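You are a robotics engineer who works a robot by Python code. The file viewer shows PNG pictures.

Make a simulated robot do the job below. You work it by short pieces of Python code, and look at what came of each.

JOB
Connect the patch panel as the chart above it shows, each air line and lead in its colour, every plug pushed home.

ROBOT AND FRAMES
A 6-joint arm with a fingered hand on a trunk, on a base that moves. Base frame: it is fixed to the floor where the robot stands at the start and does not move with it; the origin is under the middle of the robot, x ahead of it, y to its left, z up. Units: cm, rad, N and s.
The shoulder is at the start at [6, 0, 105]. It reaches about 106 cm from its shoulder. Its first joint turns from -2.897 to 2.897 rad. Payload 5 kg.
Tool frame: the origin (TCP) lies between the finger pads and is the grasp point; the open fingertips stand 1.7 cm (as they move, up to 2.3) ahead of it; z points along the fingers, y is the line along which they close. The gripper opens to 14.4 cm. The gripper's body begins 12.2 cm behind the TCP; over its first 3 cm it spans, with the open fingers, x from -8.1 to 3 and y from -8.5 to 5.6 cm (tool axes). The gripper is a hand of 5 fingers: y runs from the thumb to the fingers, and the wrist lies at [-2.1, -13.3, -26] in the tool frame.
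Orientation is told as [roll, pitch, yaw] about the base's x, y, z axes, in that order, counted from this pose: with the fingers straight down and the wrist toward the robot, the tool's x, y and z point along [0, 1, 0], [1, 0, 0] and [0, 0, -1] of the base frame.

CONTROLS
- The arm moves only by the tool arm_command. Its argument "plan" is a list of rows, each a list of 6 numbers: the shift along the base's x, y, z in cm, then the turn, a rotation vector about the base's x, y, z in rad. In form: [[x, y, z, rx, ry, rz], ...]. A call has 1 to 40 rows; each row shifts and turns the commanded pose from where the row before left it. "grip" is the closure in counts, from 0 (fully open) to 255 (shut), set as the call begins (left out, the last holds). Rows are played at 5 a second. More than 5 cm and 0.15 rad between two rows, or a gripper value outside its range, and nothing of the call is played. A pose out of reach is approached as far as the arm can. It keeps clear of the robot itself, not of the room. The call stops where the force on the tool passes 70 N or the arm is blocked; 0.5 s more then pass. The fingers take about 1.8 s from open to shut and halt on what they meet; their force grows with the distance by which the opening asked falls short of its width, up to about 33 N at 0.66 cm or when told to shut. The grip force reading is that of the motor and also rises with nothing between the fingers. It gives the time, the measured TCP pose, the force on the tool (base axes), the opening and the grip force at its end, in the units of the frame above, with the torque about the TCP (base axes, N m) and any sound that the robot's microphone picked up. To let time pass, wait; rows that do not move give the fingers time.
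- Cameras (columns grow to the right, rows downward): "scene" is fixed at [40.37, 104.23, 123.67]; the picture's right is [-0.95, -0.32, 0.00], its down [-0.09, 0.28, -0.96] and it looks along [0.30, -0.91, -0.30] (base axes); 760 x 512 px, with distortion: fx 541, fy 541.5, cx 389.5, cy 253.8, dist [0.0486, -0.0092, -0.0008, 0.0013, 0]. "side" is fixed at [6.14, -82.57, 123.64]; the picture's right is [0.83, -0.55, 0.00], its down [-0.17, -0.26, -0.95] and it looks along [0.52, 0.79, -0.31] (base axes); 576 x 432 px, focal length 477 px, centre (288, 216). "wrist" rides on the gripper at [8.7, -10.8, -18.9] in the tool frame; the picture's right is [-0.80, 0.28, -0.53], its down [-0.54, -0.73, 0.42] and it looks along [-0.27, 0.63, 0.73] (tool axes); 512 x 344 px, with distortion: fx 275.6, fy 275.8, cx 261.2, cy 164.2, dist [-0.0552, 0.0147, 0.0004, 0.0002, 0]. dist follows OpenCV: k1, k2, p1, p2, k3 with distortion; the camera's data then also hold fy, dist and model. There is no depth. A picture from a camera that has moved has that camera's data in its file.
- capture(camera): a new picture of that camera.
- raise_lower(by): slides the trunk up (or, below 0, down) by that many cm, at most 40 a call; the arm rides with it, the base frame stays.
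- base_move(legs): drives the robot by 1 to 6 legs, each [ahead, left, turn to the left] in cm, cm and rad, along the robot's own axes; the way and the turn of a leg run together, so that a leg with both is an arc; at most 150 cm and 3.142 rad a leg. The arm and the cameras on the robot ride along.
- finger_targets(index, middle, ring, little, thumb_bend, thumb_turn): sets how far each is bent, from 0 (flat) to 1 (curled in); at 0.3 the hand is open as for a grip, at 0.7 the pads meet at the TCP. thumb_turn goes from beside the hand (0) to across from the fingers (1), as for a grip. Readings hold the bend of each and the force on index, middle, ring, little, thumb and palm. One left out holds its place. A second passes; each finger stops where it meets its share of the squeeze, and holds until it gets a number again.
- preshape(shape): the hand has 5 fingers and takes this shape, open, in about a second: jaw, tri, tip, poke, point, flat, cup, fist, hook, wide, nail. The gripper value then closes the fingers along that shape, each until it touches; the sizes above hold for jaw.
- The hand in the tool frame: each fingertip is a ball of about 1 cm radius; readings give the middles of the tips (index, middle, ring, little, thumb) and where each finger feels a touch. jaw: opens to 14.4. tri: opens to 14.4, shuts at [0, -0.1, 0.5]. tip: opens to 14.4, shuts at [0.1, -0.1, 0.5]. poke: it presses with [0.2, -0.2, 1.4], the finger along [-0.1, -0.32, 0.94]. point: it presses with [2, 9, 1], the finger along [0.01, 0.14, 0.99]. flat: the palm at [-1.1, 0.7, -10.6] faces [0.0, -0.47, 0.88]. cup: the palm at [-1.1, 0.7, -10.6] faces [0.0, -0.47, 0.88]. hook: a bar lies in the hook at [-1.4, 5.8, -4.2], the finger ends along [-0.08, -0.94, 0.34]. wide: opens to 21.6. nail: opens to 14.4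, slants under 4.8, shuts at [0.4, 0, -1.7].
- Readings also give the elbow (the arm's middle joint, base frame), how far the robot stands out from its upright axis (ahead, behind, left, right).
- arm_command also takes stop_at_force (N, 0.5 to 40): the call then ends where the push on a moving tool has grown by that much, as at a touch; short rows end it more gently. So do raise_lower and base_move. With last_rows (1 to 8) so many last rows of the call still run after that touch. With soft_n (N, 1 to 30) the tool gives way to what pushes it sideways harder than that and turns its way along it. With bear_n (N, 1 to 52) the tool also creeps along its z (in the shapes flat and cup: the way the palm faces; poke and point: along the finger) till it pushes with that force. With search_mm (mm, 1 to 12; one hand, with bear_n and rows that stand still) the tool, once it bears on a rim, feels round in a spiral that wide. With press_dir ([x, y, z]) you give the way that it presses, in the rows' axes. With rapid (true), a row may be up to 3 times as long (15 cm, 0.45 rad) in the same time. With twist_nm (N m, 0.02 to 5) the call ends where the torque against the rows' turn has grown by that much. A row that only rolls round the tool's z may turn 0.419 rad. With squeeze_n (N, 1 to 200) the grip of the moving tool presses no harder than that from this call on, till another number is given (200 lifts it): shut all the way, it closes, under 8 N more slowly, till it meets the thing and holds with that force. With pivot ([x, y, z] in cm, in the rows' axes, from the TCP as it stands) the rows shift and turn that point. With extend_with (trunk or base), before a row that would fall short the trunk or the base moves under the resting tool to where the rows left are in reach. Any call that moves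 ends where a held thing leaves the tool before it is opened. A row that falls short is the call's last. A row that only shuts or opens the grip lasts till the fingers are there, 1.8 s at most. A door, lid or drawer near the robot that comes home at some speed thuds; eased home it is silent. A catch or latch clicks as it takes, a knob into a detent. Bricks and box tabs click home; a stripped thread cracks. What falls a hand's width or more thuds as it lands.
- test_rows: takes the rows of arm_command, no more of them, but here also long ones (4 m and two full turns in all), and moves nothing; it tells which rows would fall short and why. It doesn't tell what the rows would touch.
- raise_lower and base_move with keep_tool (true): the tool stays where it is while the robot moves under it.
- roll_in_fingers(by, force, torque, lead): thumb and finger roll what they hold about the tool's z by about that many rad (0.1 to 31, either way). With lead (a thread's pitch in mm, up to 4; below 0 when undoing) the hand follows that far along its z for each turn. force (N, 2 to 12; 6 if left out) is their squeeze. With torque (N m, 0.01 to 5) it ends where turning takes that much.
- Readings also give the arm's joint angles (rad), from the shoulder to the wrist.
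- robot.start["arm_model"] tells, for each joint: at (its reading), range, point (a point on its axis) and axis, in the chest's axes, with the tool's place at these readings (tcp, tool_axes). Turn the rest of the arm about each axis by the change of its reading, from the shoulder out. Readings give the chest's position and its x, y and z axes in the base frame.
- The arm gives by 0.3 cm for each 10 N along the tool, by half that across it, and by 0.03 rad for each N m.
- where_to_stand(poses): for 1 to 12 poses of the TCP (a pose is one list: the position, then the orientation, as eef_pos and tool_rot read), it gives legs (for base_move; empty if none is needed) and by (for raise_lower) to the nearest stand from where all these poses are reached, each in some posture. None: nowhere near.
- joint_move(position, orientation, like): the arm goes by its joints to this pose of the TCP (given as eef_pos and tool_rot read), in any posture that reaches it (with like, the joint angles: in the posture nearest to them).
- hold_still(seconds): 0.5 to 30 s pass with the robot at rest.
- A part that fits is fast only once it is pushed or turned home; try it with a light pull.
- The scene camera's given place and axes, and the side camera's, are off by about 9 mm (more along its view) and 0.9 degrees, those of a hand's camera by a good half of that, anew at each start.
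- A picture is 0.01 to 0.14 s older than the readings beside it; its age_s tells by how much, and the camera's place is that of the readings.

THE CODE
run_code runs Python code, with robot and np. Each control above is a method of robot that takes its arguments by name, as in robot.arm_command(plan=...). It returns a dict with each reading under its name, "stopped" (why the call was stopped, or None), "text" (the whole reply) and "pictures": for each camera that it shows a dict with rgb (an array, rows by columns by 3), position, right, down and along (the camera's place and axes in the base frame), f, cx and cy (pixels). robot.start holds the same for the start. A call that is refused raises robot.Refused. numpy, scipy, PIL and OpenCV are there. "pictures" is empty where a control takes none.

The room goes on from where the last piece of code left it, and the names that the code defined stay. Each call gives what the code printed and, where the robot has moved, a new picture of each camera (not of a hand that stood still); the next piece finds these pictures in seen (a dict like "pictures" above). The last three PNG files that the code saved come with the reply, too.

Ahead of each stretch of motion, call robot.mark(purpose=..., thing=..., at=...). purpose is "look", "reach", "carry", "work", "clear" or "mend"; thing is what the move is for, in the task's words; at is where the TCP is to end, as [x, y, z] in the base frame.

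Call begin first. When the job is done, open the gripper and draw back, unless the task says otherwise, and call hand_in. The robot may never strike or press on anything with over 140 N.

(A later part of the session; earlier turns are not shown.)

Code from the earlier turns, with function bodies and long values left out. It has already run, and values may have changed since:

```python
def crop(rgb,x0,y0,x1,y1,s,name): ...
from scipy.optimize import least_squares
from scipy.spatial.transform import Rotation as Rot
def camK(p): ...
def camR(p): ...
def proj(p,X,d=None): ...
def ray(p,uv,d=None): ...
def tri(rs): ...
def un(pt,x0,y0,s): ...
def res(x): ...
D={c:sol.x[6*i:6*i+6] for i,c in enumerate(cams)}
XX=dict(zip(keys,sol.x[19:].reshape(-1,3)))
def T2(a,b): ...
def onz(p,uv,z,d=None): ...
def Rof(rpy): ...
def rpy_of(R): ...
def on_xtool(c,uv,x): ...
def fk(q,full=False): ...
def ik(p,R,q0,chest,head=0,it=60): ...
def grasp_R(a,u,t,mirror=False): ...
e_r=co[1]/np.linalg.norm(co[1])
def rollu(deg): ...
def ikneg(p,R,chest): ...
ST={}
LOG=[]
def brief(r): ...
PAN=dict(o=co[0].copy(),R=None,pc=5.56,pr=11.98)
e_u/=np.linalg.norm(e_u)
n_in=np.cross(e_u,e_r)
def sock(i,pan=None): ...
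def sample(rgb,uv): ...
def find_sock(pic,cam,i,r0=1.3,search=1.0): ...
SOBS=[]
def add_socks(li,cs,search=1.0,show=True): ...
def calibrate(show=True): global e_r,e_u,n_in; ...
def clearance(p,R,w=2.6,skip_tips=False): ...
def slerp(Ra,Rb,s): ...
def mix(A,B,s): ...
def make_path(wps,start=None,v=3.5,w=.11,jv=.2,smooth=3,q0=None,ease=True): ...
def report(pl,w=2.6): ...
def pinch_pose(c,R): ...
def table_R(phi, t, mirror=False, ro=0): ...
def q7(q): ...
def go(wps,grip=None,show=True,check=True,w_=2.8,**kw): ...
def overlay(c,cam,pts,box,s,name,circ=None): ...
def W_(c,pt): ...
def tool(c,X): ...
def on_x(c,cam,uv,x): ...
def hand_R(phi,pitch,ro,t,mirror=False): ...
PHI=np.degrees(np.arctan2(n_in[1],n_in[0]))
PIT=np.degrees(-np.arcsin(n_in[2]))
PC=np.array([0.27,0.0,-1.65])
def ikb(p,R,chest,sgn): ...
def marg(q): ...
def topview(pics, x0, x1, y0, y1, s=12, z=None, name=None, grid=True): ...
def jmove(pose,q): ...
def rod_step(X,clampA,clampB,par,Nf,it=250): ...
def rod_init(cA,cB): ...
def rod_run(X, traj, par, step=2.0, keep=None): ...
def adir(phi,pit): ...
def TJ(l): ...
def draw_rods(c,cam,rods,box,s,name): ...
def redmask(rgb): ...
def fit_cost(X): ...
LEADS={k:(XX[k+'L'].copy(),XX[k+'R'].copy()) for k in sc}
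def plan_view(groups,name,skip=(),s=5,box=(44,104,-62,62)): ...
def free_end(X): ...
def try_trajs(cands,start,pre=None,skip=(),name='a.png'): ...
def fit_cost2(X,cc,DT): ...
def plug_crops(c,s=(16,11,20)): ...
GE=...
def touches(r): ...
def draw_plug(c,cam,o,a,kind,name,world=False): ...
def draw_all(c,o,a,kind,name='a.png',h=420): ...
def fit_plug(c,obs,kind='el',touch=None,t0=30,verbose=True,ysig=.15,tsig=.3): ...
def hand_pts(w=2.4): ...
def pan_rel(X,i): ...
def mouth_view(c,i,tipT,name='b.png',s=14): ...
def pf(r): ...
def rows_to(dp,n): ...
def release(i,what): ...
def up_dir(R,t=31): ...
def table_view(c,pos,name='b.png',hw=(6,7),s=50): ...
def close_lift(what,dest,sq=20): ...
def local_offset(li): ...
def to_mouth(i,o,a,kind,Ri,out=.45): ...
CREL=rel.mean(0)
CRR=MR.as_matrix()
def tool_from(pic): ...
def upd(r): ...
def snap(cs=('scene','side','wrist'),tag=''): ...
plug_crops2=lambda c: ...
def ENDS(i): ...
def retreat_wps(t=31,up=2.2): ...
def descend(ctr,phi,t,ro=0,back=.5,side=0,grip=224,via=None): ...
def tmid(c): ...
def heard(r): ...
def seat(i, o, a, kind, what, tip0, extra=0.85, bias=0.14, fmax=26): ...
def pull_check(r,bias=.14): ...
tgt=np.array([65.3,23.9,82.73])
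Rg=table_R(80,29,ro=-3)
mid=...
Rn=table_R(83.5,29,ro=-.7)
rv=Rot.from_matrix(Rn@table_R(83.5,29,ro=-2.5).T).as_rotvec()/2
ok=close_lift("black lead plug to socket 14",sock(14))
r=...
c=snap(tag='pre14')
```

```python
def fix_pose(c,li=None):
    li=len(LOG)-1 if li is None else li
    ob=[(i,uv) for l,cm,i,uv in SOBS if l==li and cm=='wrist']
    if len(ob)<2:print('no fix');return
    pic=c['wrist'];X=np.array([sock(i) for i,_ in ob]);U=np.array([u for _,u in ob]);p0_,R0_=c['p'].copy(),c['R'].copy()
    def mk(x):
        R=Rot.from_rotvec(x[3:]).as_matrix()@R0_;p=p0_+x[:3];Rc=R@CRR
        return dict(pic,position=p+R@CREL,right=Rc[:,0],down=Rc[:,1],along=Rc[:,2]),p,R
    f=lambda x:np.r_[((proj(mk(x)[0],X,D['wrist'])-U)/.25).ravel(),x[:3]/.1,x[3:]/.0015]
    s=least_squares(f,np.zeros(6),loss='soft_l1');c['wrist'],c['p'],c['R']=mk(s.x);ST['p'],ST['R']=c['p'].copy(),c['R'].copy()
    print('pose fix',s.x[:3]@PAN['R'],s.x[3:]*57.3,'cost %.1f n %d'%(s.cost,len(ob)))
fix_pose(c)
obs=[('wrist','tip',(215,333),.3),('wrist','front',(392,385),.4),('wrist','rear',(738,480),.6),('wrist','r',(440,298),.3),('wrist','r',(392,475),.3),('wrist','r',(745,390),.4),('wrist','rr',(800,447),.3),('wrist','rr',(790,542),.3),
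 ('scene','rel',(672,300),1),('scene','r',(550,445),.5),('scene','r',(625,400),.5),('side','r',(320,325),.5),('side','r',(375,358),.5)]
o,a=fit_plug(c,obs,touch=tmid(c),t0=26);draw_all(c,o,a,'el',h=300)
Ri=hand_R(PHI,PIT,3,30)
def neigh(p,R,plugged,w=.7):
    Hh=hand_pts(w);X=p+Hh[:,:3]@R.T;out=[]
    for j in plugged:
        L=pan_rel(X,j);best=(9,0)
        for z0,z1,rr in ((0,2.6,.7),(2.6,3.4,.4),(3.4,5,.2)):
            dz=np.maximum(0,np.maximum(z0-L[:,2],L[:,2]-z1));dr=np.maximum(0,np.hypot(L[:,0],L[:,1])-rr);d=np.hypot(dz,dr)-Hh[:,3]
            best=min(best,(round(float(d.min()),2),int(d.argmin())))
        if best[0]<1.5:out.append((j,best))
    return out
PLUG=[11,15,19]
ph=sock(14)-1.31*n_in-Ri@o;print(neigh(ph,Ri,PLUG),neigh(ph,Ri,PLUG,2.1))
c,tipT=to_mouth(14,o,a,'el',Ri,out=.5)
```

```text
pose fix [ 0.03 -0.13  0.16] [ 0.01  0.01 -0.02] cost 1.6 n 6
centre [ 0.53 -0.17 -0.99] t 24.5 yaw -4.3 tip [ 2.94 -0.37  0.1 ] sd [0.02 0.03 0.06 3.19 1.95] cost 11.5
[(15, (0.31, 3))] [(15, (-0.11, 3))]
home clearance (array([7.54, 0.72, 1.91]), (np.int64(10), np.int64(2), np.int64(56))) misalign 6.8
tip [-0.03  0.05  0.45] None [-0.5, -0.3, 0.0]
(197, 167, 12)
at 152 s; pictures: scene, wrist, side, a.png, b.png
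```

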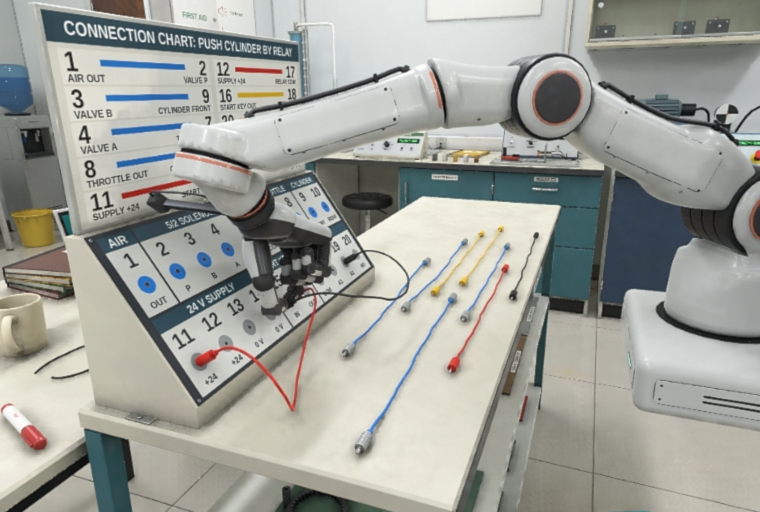

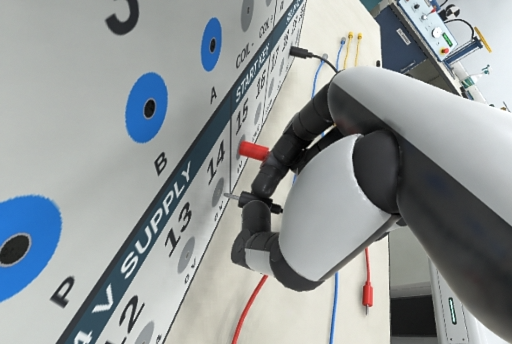

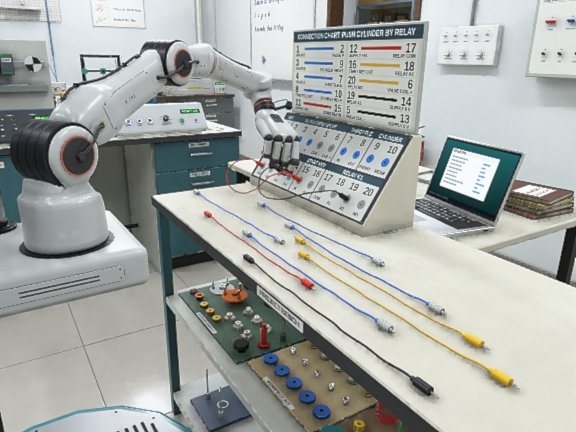

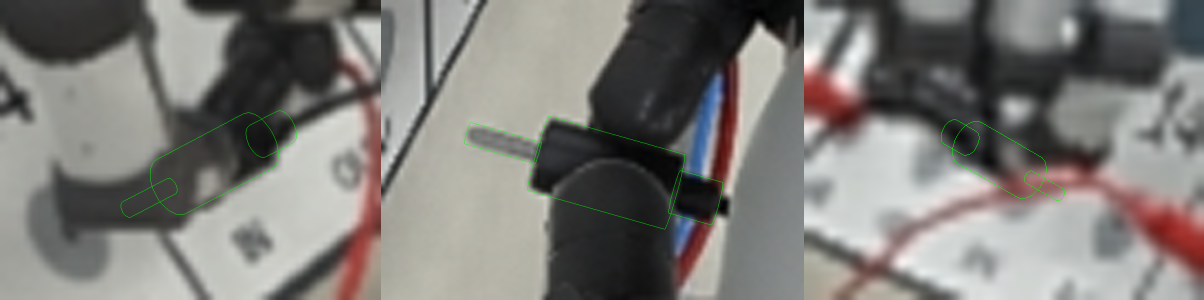

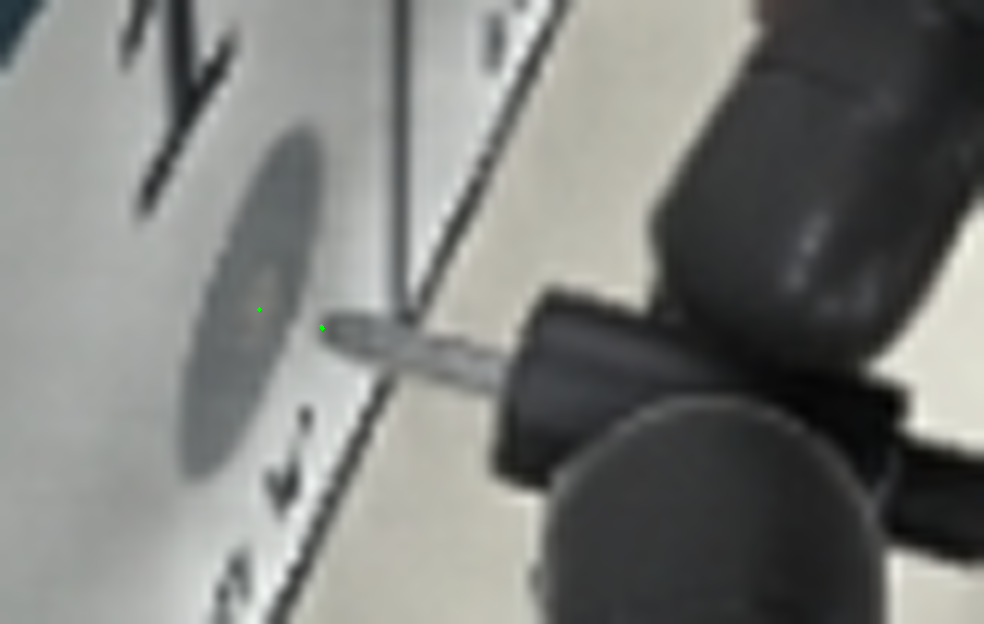

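```python
ok,r=seat(14,o,a,'el',"black lead plug into socket 14",[0,0,.5]);print(ok)
if ok:r=pull_check(r)
c=snap(tag='home14');mouth_view(c,14,tipT,s=7)
topview([(c['scene'],'scene'),(c['side'],'side'),(LOG[1]['wrist'],'wrist')],54,76,-10,18,s=18,name='a.png');
```

```text
entered: tip [-0.08  0.01 -0.35] F [-0.25  0.45  3.01] None
t 156.5 p [83.36, 35.89, 88.35] rot [-0.083, -0.039, -1.577] F [-18.6, -5.0, 10.7] w 0.46 ff [35.6, 0.0, 0.0, 0.0, 30.2, 0.1] stop None
   > mean force: [-18.22, -4.94, 10.59]
   > touch: [[0.34, 0.58, -1.05], -, -, -, [0.21, -0.71, -1.27]]
   > joints allow a turn about the tool's z of: [0.0, -1.745]
   > heard: snap
centre [-0.02  0.16  0.9 ] F [ 5.39 -1.71 20.89]
True
pull [-1.4   2.42 -3.38] []
(197, 167, 7)
at 158 s; pictures: scene, wrist, side, b.png, a.png
```

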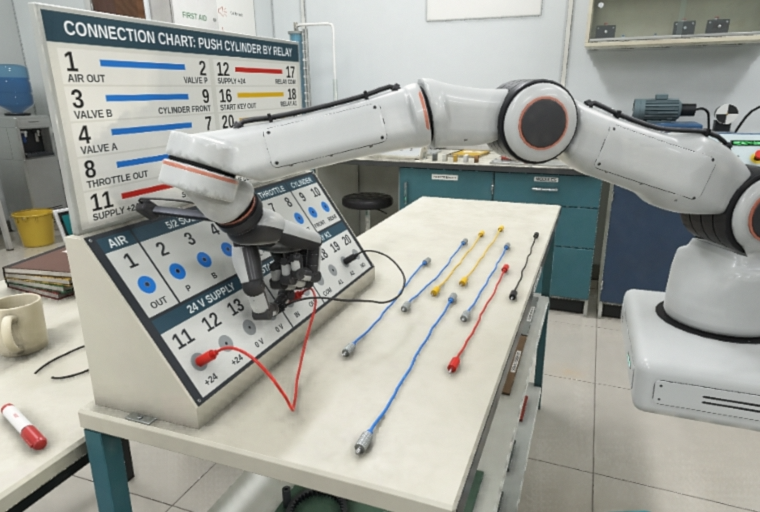

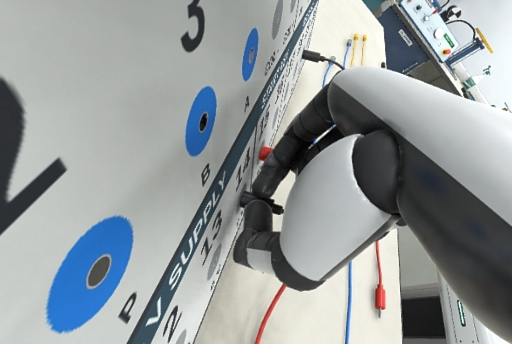

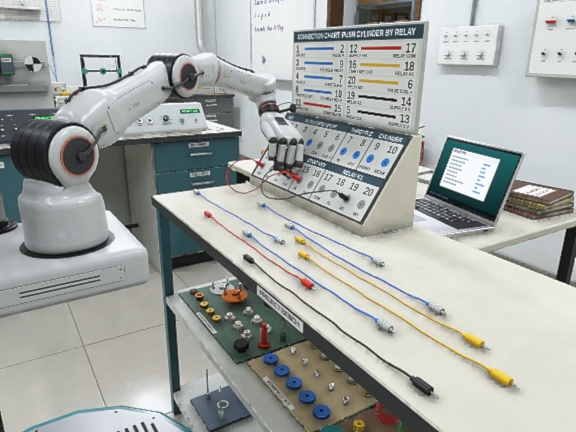

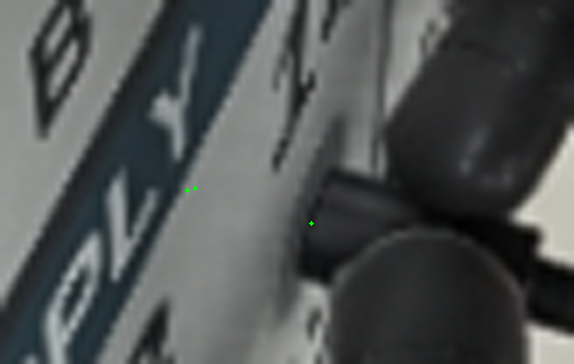

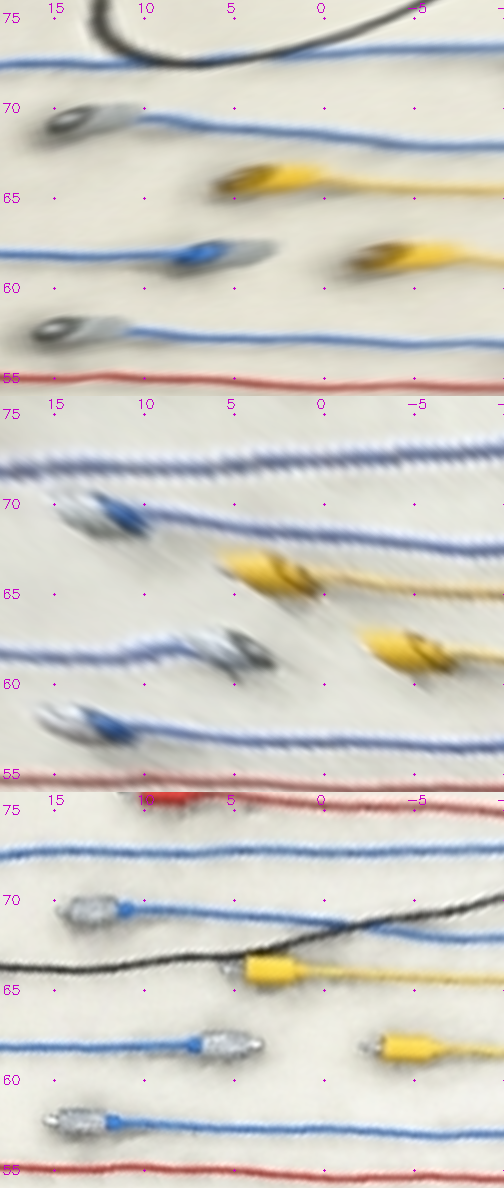

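```python
del LEADS['K1'];PLUG=[11,15,19,14]
PARS=[(9,25,.4),(10,25,.6),(10,35,.3)]
for nm,fn in (('Y2','a.png'),('Y1','c.png')):
    Lp,Rp=XX[nm+'L'],XX[nm+'R'];A=rod_init(Rp,Lp);print(nm,Lp,Rp)
    try_trajs([[(Rp,-90,0),(Rp+[2,4,14],-85,0),([72,-18,112],-50,10),([76,8,106],-15,20)]+ENDS(18),[(Rp,-90,0),(Rp+[3,3,10],-85,0),([80,-22,104],-50,10),([80,6,102],-15,20)]+ENDS(18)],A,skip=(nm,),name=fn)
topview([(LOG[-1]['side'],'side'),([l for l in LOG if l['tag']=='touchR1R'][0]['wrist'],'wrist')],56,70,-58,-40,s=30,z=82.73,name='b.png');
```

```text
Y2 [61.76 -4.49 82.72] [ 60.61 -52.96  82.72]
[  60.01   -6.51   82.71 -154.21] [ 62.28  -5.03  82.7  -76.53] [ 62.22  -4.98  82.69 -64.51] 
[ 55.18  -3.75  82.71 159.19] [ 59.12  -5.63  82.7  162.49] [ 53.66  -4.39  82.69 155.12] 
Y1 [66.04  3.12 82.72] [ 65.02 -45.31  82.72]
[ 67.14   1.52  82.71 -32.7 ] [ 66.97   1.49  82.7  -45.99] [ 67.1    1.7   82.69 -40.  ] 
[65.95  4.47 82.71 81.49] [ 67.31   2.13  82.71 -11.43] [ 67.2    1.49  82.69 -22.44]
at 158 s; pictures: a.png, c.png, b.png
```

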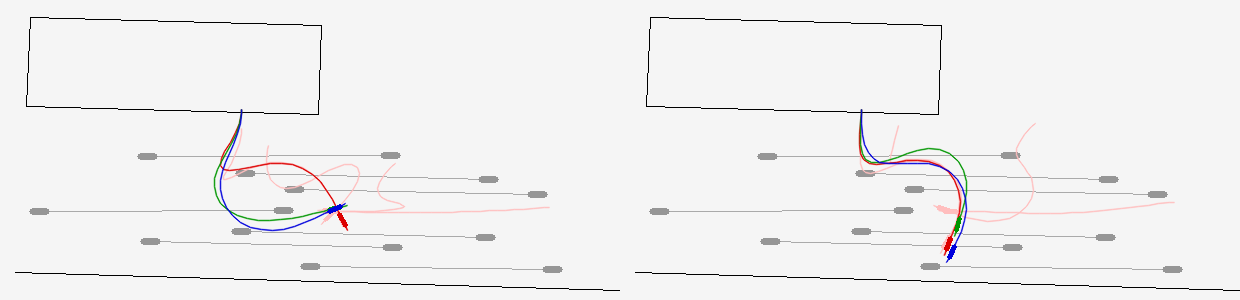

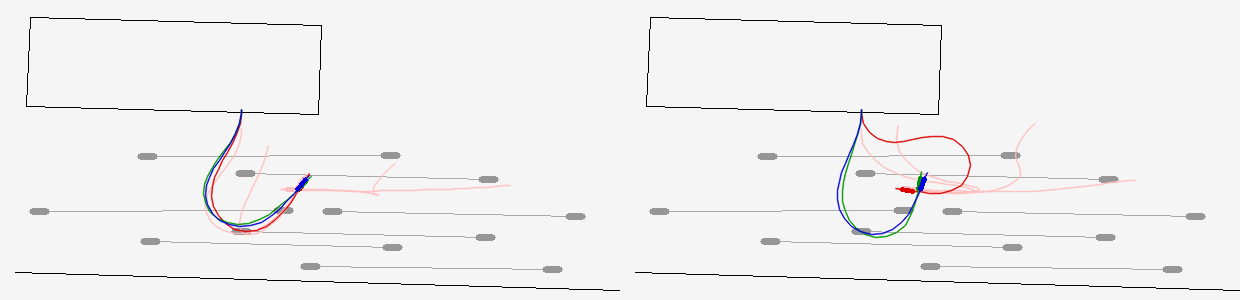

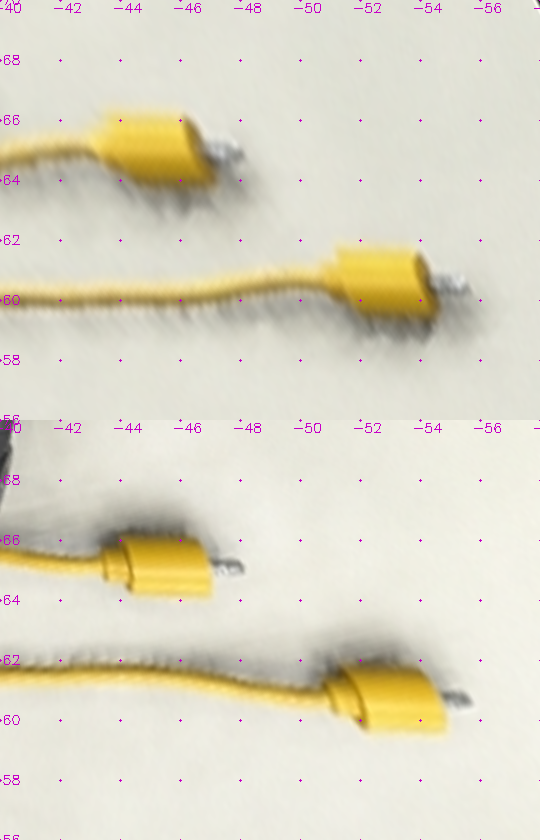

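```python
import inspect,time
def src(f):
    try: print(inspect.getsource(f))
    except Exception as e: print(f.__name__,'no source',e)
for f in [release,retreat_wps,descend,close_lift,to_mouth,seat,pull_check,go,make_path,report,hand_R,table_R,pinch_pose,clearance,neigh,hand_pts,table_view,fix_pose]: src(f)
```

```text
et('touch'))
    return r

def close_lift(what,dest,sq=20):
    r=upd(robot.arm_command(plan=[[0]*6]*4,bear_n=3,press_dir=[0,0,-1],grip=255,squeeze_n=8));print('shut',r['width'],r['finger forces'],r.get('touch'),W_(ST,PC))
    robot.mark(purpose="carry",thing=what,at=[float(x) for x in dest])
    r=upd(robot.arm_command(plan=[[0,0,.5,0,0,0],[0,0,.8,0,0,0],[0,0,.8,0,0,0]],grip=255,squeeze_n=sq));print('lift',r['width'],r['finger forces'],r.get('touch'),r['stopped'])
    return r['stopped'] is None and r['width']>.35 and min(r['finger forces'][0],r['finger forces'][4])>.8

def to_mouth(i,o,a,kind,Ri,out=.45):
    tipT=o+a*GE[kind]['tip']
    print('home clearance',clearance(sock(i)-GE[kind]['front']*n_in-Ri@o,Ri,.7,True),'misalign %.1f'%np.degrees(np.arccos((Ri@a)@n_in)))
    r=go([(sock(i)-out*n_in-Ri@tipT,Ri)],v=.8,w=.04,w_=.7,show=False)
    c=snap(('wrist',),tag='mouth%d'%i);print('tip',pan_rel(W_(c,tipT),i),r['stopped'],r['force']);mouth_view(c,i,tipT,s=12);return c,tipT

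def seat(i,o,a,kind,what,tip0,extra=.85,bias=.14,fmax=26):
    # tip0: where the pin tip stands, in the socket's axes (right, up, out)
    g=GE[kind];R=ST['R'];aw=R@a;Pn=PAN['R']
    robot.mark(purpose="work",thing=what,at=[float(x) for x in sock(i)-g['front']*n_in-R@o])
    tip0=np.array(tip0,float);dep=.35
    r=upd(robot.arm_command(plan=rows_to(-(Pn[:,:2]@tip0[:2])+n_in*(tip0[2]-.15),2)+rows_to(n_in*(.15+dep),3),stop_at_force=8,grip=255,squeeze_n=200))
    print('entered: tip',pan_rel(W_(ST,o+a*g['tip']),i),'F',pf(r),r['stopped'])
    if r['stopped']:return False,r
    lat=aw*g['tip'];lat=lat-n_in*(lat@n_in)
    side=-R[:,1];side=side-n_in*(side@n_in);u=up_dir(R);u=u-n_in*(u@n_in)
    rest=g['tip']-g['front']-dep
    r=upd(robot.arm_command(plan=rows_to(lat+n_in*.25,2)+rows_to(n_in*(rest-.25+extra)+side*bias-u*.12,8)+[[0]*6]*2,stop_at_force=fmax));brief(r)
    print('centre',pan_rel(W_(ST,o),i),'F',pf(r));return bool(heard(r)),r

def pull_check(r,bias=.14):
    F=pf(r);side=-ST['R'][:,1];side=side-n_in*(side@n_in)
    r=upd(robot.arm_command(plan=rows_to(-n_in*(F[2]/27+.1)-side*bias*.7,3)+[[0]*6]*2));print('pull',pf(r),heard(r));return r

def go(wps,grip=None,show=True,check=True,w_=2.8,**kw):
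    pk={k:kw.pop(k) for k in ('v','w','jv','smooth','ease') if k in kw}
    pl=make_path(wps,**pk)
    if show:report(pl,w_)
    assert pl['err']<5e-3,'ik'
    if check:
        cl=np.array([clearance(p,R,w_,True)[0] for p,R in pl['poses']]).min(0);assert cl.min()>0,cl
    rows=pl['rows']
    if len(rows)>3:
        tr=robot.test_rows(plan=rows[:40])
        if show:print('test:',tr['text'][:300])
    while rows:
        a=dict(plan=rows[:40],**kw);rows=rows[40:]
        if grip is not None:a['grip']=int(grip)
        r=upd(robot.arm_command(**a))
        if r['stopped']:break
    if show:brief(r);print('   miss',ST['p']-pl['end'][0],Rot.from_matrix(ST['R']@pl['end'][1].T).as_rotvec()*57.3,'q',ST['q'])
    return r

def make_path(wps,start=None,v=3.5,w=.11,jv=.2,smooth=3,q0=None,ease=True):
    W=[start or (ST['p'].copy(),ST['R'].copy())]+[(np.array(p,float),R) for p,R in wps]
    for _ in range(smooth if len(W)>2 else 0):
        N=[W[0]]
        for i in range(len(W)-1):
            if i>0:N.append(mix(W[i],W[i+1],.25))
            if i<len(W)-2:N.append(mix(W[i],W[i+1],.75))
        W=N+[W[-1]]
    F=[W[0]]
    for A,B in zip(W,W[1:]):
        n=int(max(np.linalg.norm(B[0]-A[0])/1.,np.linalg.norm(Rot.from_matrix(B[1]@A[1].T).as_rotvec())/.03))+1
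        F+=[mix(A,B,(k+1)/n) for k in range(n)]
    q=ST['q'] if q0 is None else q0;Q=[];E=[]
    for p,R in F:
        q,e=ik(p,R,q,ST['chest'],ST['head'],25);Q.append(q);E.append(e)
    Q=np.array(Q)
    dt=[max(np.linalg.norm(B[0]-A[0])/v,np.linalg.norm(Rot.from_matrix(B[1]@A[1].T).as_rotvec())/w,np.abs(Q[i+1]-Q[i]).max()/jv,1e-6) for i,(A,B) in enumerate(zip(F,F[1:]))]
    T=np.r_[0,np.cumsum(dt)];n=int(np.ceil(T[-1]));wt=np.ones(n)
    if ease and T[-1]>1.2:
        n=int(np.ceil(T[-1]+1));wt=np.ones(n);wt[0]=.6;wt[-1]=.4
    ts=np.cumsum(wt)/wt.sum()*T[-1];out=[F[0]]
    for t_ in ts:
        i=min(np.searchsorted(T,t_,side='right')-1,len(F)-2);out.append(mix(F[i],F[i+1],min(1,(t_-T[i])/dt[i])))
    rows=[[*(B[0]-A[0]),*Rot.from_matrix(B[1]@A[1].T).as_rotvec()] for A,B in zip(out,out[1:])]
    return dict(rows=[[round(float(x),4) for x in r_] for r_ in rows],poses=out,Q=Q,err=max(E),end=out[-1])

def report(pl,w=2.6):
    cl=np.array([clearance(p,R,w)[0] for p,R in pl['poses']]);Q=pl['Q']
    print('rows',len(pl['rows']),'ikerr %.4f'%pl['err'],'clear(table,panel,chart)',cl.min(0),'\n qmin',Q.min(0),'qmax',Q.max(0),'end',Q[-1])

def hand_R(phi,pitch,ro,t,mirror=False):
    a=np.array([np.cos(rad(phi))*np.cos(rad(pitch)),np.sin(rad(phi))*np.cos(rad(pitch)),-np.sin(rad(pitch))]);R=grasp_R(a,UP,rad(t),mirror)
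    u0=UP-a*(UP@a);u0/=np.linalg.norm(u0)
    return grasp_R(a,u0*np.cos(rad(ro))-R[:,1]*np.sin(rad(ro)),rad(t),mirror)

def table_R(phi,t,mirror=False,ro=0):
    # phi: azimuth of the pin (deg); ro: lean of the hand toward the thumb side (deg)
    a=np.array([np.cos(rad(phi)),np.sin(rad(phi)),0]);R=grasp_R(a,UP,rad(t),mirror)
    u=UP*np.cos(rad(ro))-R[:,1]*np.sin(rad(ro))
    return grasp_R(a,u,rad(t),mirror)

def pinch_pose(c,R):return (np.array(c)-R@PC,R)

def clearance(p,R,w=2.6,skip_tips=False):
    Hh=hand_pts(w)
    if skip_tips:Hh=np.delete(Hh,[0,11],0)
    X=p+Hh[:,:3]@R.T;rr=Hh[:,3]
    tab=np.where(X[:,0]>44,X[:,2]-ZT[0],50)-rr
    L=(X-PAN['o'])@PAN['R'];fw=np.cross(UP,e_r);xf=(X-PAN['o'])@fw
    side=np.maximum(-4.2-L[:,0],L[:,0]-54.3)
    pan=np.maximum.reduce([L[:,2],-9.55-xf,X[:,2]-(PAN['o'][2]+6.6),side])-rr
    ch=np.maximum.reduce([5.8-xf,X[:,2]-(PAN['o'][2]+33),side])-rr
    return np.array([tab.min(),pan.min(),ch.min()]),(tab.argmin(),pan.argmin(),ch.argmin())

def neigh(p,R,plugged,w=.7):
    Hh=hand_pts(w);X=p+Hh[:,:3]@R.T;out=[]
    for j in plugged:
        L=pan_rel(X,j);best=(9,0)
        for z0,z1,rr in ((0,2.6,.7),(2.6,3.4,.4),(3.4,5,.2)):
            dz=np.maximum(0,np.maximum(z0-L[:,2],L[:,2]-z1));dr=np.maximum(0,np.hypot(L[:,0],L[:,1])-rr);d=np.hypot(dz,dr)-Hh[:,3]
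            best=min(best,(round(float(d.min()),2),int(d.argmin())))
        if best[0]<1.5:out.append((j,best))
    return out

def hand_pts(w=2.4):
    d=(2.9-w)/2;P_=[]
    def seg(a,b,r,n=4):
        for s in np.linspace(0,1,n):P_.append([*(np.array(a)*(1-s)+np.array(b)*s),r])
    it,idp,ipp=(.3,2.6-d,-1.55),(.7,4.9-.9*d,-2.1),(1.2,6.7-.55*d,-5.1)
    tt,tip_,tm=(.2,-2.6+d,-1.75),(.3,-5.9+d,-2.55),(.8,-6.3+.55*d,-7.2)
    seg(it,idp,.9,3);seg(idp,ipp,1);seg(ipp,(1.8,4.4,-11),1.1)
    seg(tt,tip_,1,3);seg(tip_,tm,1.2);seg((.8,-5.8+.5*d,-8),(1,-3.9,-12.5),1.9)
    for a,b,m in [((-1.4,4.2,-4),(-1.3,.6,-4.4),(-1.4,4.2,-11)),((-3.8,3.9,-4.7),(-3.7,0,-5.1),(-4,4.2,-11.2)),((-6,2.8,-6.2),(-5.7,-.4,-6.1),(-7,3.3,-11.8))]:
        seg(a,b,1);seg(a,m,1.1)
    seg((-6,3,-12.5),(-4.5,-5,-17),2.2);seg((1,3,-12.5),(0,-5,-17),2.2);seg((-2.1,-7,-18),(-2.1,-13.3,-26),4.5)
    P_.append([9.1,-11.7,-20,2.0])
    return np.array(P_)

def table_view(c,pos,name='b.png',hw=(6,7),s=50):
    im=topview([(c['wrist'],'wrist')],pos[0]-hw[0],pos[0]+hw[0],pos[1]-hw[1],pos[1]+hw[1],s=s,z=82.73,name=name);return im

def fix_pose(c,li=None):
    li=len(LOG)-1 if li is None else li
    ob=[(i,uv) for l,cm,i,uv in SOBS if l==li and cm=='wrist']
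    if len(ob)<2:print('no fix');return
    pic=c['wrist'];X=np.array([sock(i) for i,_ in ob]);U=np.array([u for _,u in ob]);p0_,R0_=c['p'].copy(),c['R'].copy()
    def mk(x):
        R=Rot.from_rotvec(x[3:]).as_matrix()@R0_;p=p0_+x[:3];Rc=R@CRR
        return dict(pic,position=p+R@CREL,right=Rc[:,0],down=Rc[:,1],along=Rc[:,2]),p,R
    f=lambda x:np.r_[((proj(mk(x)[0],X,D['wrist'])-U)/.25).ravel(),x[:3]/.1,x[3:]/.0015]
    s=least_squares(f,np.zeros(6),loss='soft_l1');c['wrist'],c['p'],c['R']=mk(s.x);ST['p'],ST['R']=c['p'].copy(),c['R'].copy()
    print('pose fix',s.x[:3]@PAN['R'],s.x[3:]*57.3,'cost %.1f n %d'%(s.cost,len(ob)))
at 158 s; pictures: none, as the robot has not moved
```

```python
c=snap()
from PIL import Image
for k,n in zip(['scene','side','wrist'],['a.png','b.png','c.png']):
    im=Image.fromarray(c[k]['rgb']); im=im.resize((im.width*2,im.height*2),Image.LANCZOS); im.save(n)
print(c.keys())
```

```text
dict_keys(['scene', 'side', 'wrist', 'p', 'R', 'tag', 'tips', 'touch'])
at 158 s; pictures: a.png, b.png, c.png
```

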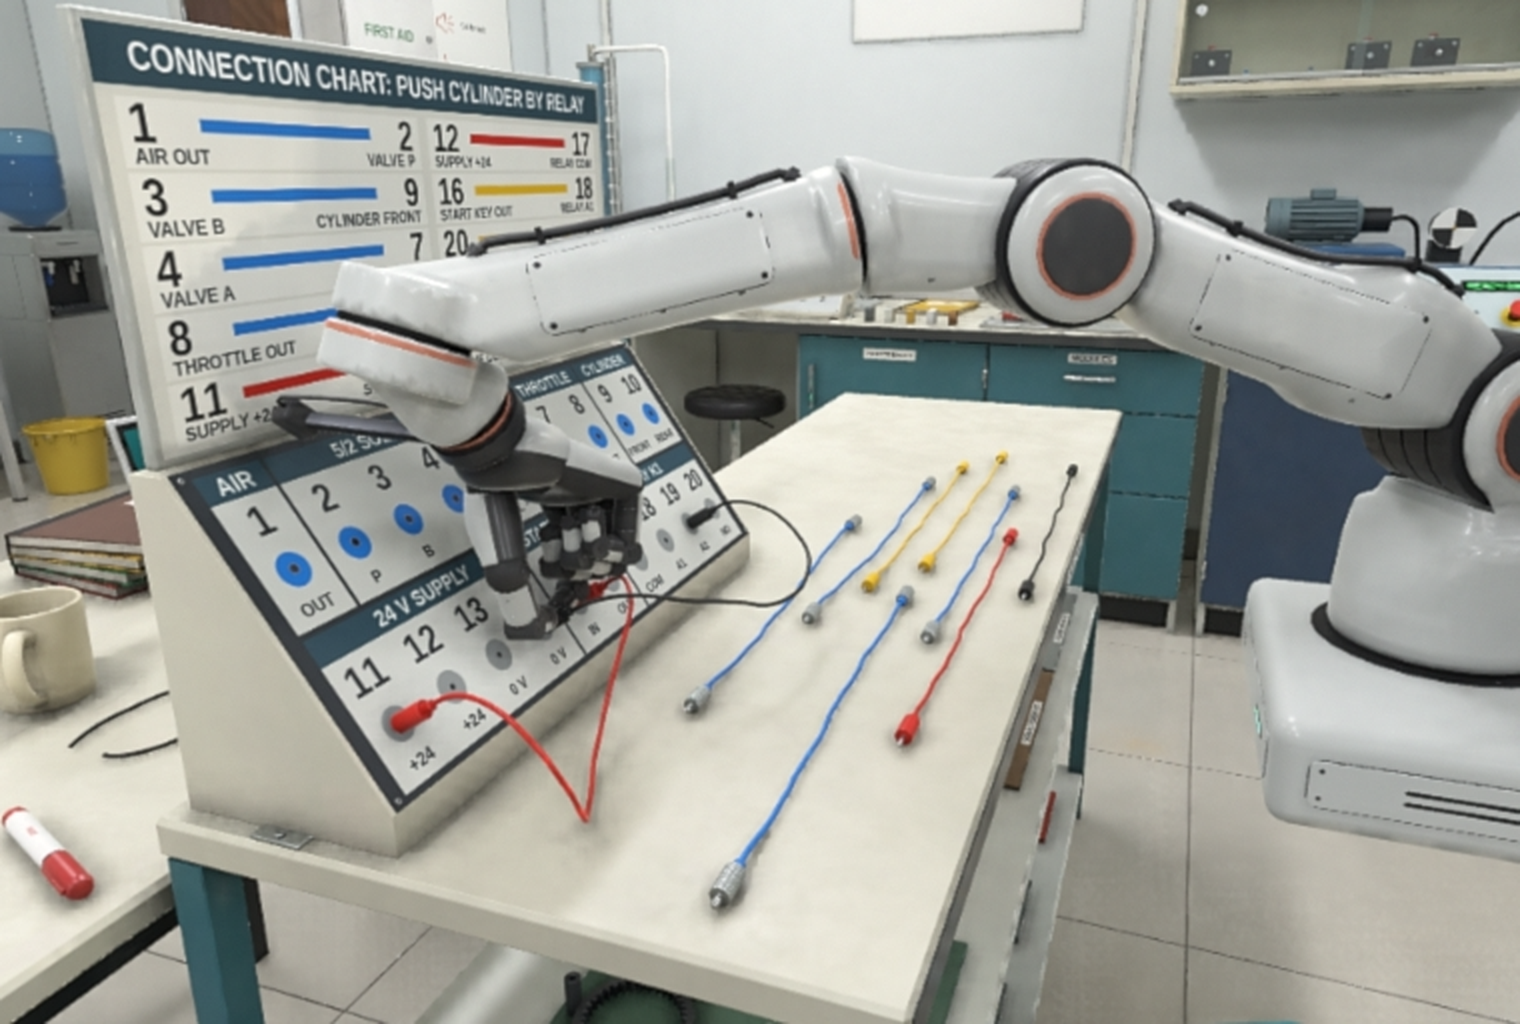

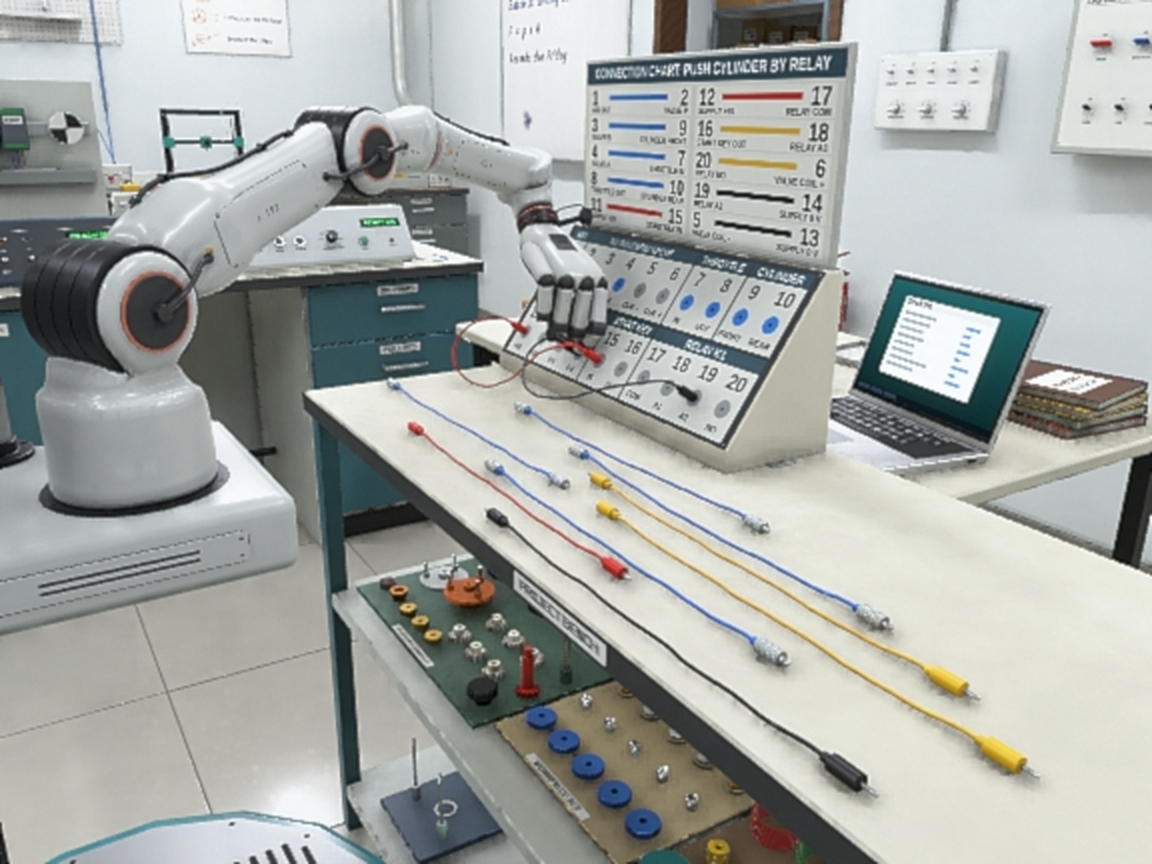

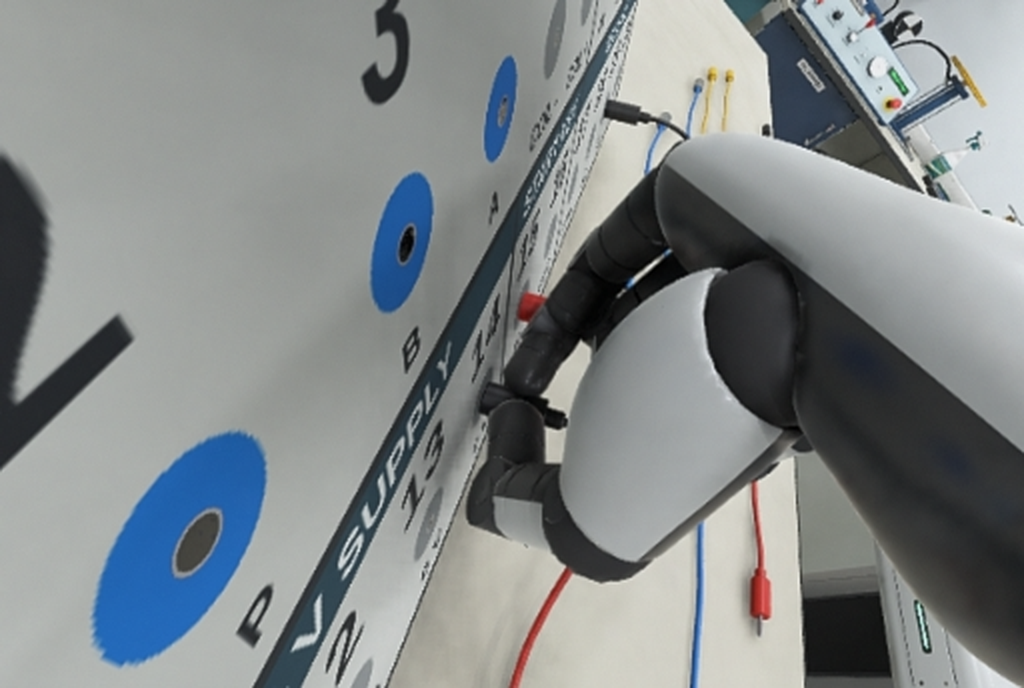

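```python
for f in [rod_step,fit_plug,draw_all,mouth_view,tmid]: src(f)
print(GE,PHI,PIT,n_in,e_r,e_u);print(PARS if 'PARS' in globals() else None);print(LEADS)
for i in range(1,21):print(i,sock(i))
```

```text
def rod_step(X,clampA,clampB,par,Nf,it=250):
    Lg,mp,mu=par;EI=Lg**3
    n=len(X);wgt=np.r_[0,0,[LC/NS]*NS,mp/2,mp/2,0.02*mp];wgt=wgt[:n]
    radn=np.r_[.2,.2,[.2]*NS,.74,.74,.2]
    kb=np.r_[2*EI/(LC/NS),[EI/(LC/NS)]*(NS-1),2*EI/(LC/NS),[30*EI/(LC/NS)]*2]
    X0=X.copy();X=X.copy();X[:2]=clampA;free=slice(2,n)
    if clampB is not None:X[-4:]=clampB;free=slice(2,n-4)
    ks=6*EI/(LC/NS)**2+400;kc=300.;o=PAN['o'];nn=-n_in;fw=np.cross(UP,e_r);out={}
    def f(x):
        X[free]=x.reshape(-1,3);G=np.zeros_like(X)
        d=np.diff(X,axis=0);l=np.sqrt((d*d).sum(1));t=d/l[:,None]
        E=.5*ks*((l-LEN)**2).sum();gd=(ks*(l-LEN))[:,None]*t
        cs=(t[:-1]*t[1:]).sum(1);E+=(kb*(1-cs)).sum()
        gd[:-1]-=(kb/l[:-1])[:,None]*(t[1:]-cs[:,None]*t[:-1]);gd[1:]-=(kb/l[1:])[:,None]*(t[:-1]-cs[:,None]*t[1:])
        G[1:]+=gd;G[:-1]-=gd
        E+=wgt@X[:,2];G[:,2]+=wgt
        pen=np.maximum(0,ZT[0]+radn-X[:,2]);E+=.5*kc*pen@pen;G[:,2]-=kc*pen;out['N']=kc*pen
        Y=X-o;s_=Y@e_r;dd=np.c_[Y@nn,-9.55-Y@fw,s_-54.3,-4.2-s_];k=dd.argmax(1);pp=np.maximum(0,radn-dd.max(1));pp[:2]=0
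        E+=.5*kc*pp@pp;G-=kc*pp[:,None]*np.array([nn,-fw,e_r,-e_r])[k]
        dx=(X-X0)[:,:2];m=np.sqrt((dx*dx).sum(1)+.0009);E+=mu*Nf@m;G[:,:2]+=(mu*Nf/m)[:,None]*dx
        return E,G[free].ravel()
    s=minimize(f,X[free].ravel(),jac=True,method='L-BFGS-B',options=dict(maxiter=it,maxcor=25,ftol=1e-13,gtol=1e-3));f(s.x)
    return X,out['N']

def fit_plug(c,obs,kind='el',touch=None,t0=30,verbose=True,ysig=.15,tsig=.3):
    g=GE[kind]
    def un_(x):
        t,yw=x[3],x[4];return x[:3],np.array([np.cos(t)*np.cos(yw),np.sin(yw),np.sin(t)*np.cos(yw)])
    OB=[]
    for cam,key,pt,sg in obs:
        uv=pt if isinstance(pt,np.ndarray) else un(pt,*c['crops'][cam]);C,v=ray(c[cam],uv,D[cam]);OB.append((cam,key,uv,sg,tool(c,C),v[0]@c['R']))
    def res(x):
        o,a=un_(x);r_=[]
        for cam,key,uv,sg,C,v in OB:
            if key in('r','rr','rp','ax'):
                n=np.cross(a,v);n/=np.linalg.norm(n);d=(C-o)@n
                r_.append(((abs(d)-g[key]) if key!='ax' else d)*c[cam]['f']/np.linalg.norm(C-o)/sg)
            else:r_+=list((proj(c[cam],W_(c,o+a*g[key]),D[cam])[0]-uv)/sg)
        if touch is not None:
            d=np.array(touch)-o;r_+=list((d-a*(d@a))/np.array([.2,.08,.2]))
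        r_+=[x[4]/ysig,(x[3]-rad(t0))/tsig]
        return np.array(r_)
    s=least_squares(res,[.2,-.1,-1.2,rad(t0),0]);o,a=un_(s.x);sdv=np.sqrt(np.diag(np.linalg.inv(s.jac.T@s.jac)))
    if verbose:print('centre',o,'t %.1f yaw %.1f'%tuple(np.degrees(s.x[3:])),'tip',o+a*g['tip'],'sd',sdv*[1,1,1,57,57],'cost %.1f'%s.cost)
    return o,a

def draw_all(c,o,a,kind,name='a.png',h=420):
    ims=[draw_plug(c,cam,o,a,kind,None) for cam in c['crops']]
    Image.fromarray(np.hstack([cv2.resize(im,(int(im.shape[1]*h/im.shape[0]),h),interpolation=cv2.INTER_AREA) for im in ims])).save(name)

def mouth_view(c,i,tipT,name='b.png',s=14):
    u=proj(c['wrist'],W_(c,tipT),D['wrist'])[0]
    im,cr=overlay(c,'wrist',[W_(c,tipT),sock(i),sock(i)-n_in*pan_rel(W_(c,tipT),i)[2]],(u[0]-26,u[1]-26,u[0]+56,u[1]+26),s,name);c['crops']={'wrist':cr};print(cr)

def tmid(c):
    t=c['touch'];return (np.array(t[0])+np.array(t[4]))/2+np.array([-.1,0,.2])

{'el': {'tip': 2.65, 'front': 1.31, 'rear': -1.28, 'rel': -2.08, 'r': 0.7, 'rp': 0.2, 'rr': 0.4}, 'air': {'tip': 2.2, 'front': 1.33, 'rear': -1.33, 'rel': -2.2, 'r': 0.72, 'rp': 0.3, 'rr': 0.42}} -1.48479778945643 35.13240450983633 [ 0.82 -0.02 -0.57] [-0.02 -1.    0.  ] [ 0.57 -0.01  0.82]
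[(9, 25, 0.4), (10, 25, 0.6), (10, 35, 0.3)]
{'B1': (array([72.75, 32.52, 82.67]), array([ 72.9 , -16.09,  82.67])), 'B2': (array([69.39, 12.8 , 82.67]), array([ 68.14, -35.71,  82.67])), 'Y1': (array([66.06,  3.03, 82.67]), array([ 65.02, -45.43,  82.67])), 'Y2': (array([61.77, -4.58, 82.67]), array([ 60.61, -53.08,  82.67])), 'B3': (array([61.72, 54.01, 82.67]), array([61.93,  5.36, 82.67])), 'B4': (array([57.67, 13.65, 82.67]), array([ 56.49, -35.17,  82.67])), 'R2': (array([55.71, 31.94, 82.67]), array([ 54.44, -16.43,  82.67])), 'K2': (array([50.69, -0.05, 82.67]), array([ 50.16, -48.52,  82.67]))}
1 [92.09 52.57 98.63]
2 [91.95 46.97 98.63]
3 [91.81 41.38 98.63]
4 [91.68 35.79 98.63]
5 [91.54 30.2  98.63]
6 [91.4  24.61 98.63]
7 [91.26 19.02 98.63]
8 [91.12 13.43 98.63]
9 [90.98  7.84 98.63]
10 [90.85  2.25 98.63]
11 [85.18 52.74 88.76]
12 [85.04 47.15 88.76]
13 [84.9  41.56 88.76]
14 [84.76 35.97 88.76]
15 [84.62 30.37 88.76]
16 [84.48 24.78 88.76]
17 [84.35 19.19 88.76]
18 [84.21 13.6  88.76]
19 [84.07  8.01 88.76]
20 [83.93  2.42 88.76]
at 158 s; pictures: none, as the robot has not moved
```

```python
X0=rod_init(*LEADS['Y2'])
s0=[((61.8,-4.6,82.75),89,0),((61.8,-4.0,86),89,0)]
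cands=[s0+[((61,12,92),85,10),((61,30,95),70,25),((66,36,97),45,30),((74,30,96),15,35)]+ENDS(16),
 s0+[((60,12,94),85,10),((60,28,100),70,25),((64,32,102),45,30),((74,28,98),15,35)]+ENDS(16),
 s0+[((61,10,94),80,15),((63,22,99),60,25),((70,27,99),30,35)]+ENDS(16),
 s0+[((61,10,94),80,15),((62,22,99),60,25),((70,20,99),30,35)]+ENDS(18)]
t0=time.time();try_trajs(cands,X0,skip=('Y2',));print(time.time()-t0)
```

```text
[ 60.66  -5.76  82.7  -85.93] [ 60.87  -6.59  82.7  -85.84] [ 60.74  -5.8   82.69 -83.58] 
[ 60.12  -6.98  82.7  -87.69] [ 60.39  -7.87  82.7  -89.68] [ 60.17  -7.26  82.69 -88.08] 
[ 61.02 -11.75  82.7  -99.25] [  61.49  -12.6    82.7  -101.9 ] [  61.09  -11.56   82.69 -100.49] 
[ 60.64 -19.03  82.7  -89.48] [ 60.89 -19.8   82.7  -88.41] [ 60.77 -18.98  82.69 -86.87] 
16.27155089378357
at 158 s; pictures: a.png
```

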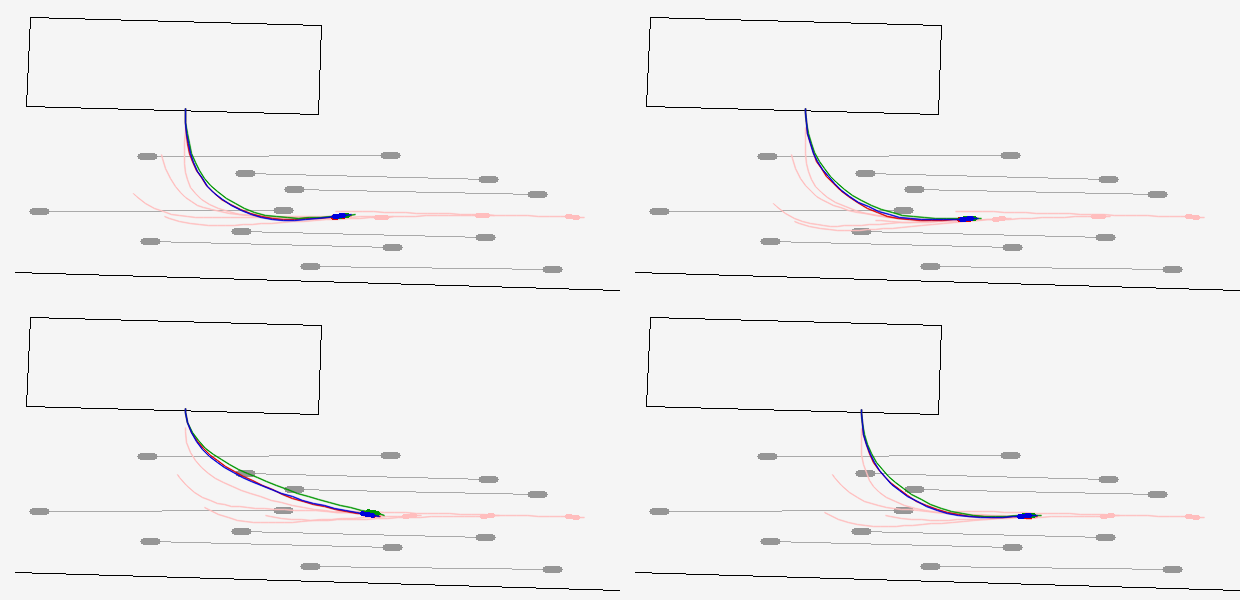

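```python
tgt=np.array([61.8,-4.6,82.72]);Rg=table_R(89,27,ro=-3)
print([neigh(ST['p'],ST['R'],[11,15,19],w) for w in (.7,1.7,2.1)])
pc=W_(ST,PC);u=up_dir(ST['R'],31)
ret=[pinch_pose(pc+1.5*u-1.0*n_in,ST['R']),pinch_pose(pc+4*u-5*n_in,ST['R'])]
mid=[pinch_pose([74,24,101],hand_R(25,35,-20,30)),pinch_pose([66,6,98],hand_R(70,25,-20,30))]
wps=ret+mid+[pinch_pose(tgt+[0,0,6],Rg),pinch_pose(tgt+[0,0,1.6],Rg)]
pl=make_path(wps);report(pl,2)
for (p,R),q in zip(pl['poses'],pl['Q'][np.linspace(0,len(pl['Q'])-1,len(pl['poses'])).astype(int)]):print(p+R@PC,q,neigh(p,R,[11,15,19],1.7))
print(robot.test_rows(plan=pl['rows'][:40])['text'])
```

```text
[[(15, (0.38, 3))], [(15, (0.07, 3))], [(15, (-0.03, 3))]]
rows 25 ikerr 0.0001 clear(table,panel,chart) [1.21 0.6  1.79] 
 qmin [-0.51  0.    0.65 -1.41  0.69 -1.76] qmax [0.8  1.1  2.18 0.88 2.3  1.3 ] end [ 0.8   0.41  2.12  0.88  0.94 -1.76]
[83.61 35.9  90.17] [-0.5   1.1   0.67 -1.36  2.22  1.25] [(15, (0.07, 3))]
[83.47 35.98 92.18] [-0.51  1.09  0.65 -1.39  2.27  1.21] [(15, (1.47, 3))]
[82.18 35.76 95.14] [-0.51  1.07  0.66 -1.4   2.29  1.19] []
[80.72 34.11 96.69] [-0.51  1.01  0.73 -1.39  2.28  1.19] []
[79.02 31.72 97.96] [-0.49  0.89  0.89 -1.29  2.17  1.26] []
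[77.24 28.99 99.04] [-0.46  0.76  1.06 -1.19  2.03  1.3 ] []
[75.54 26.12 99.74] [-0.43  0.66  1.19 -1.1   1.92  1.3 ] []
[ 73.95  23.19 100.04] [-0.37  0.52  1.37 -0.99  1.77  1.27] []
[ 72.54  20.41 100.08] [-0.32  0.43  1.48 -0.92  1.66  1.22] []
[71.3  17.82 99.88] [-0.27  0.35  1.58 -0.86  1.55  1.16] []
[70.19 15.37 99.56] [-0.23  0.29  1.66 -0.82  1.46  1.09] []
[69.13 13.   99.11] [-0.16  0.21  1.76 -0.75  1.33  0.99] []
[68.09 10.65 98.53] [-0.12  0.17  1.82 -0.71  1.26  0.91] []
[67.12  8.44 97.82] [-0.06  0.12  1.89 -0.65  1.15  0.8 ] []
[66.35  6.65 97.11] [-0.01  0.09  1.94 -0.6   1.08  0.7 ] []
[65.73  5.19 96.41] [ 0.06  0.05  1.99 -0.51  0.98  0.56] []
[65.19  3.93 95.72] [ 0.12  0.03  2.04 -0.42  0.9   0.42] []
[64.72  2.81 95.02] [ 0.22  0.01  2.09 -0.24  0.79  0.17] []
[64.31  1.79 94.27] [ 0.3   0.01  2.13 -0.07  0.73 -0.06] []
[63.92  0.82 93.48] [ 0.41  0.02  2.16  0.17  0.69 -0.41] []
[63.53 -0.17 92.6 ] [ 0.49  0.05  2.18  0.36  0.7  -0.68] []
[63.11 -1.23 91.6 ] [ 0.59  0.1   2.18  0.57  0.74 -1.02] []
[62.65 -2.41 90.37] [ 0.66  0.16  2.18  0.68  0.8  -1.25] []
[62.13 -3.73 88.69] [ 0.74  0.25  2.15  0.77  0.9  -1.5 ] []
[61.8  -4.6  85.67] [ 0.79  0.34  2.12  0.82  0.97 -1.67] []
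[61.8  -4.6  84.32] [ 0.8   0.41  2.12  0.88  0.94 -1.76] []
every row is in reach
fingertips at the last pose, as now bent (base frame): [[62.9, -4.4, 84.2], [61.6, -8.9, 89.5], [61.2, -11.4, 89.3], [61.1, -13.3, 89.2], [60.3, -4.6, 84.4]]
at 158 s; pictures: scene, wrist, side
```

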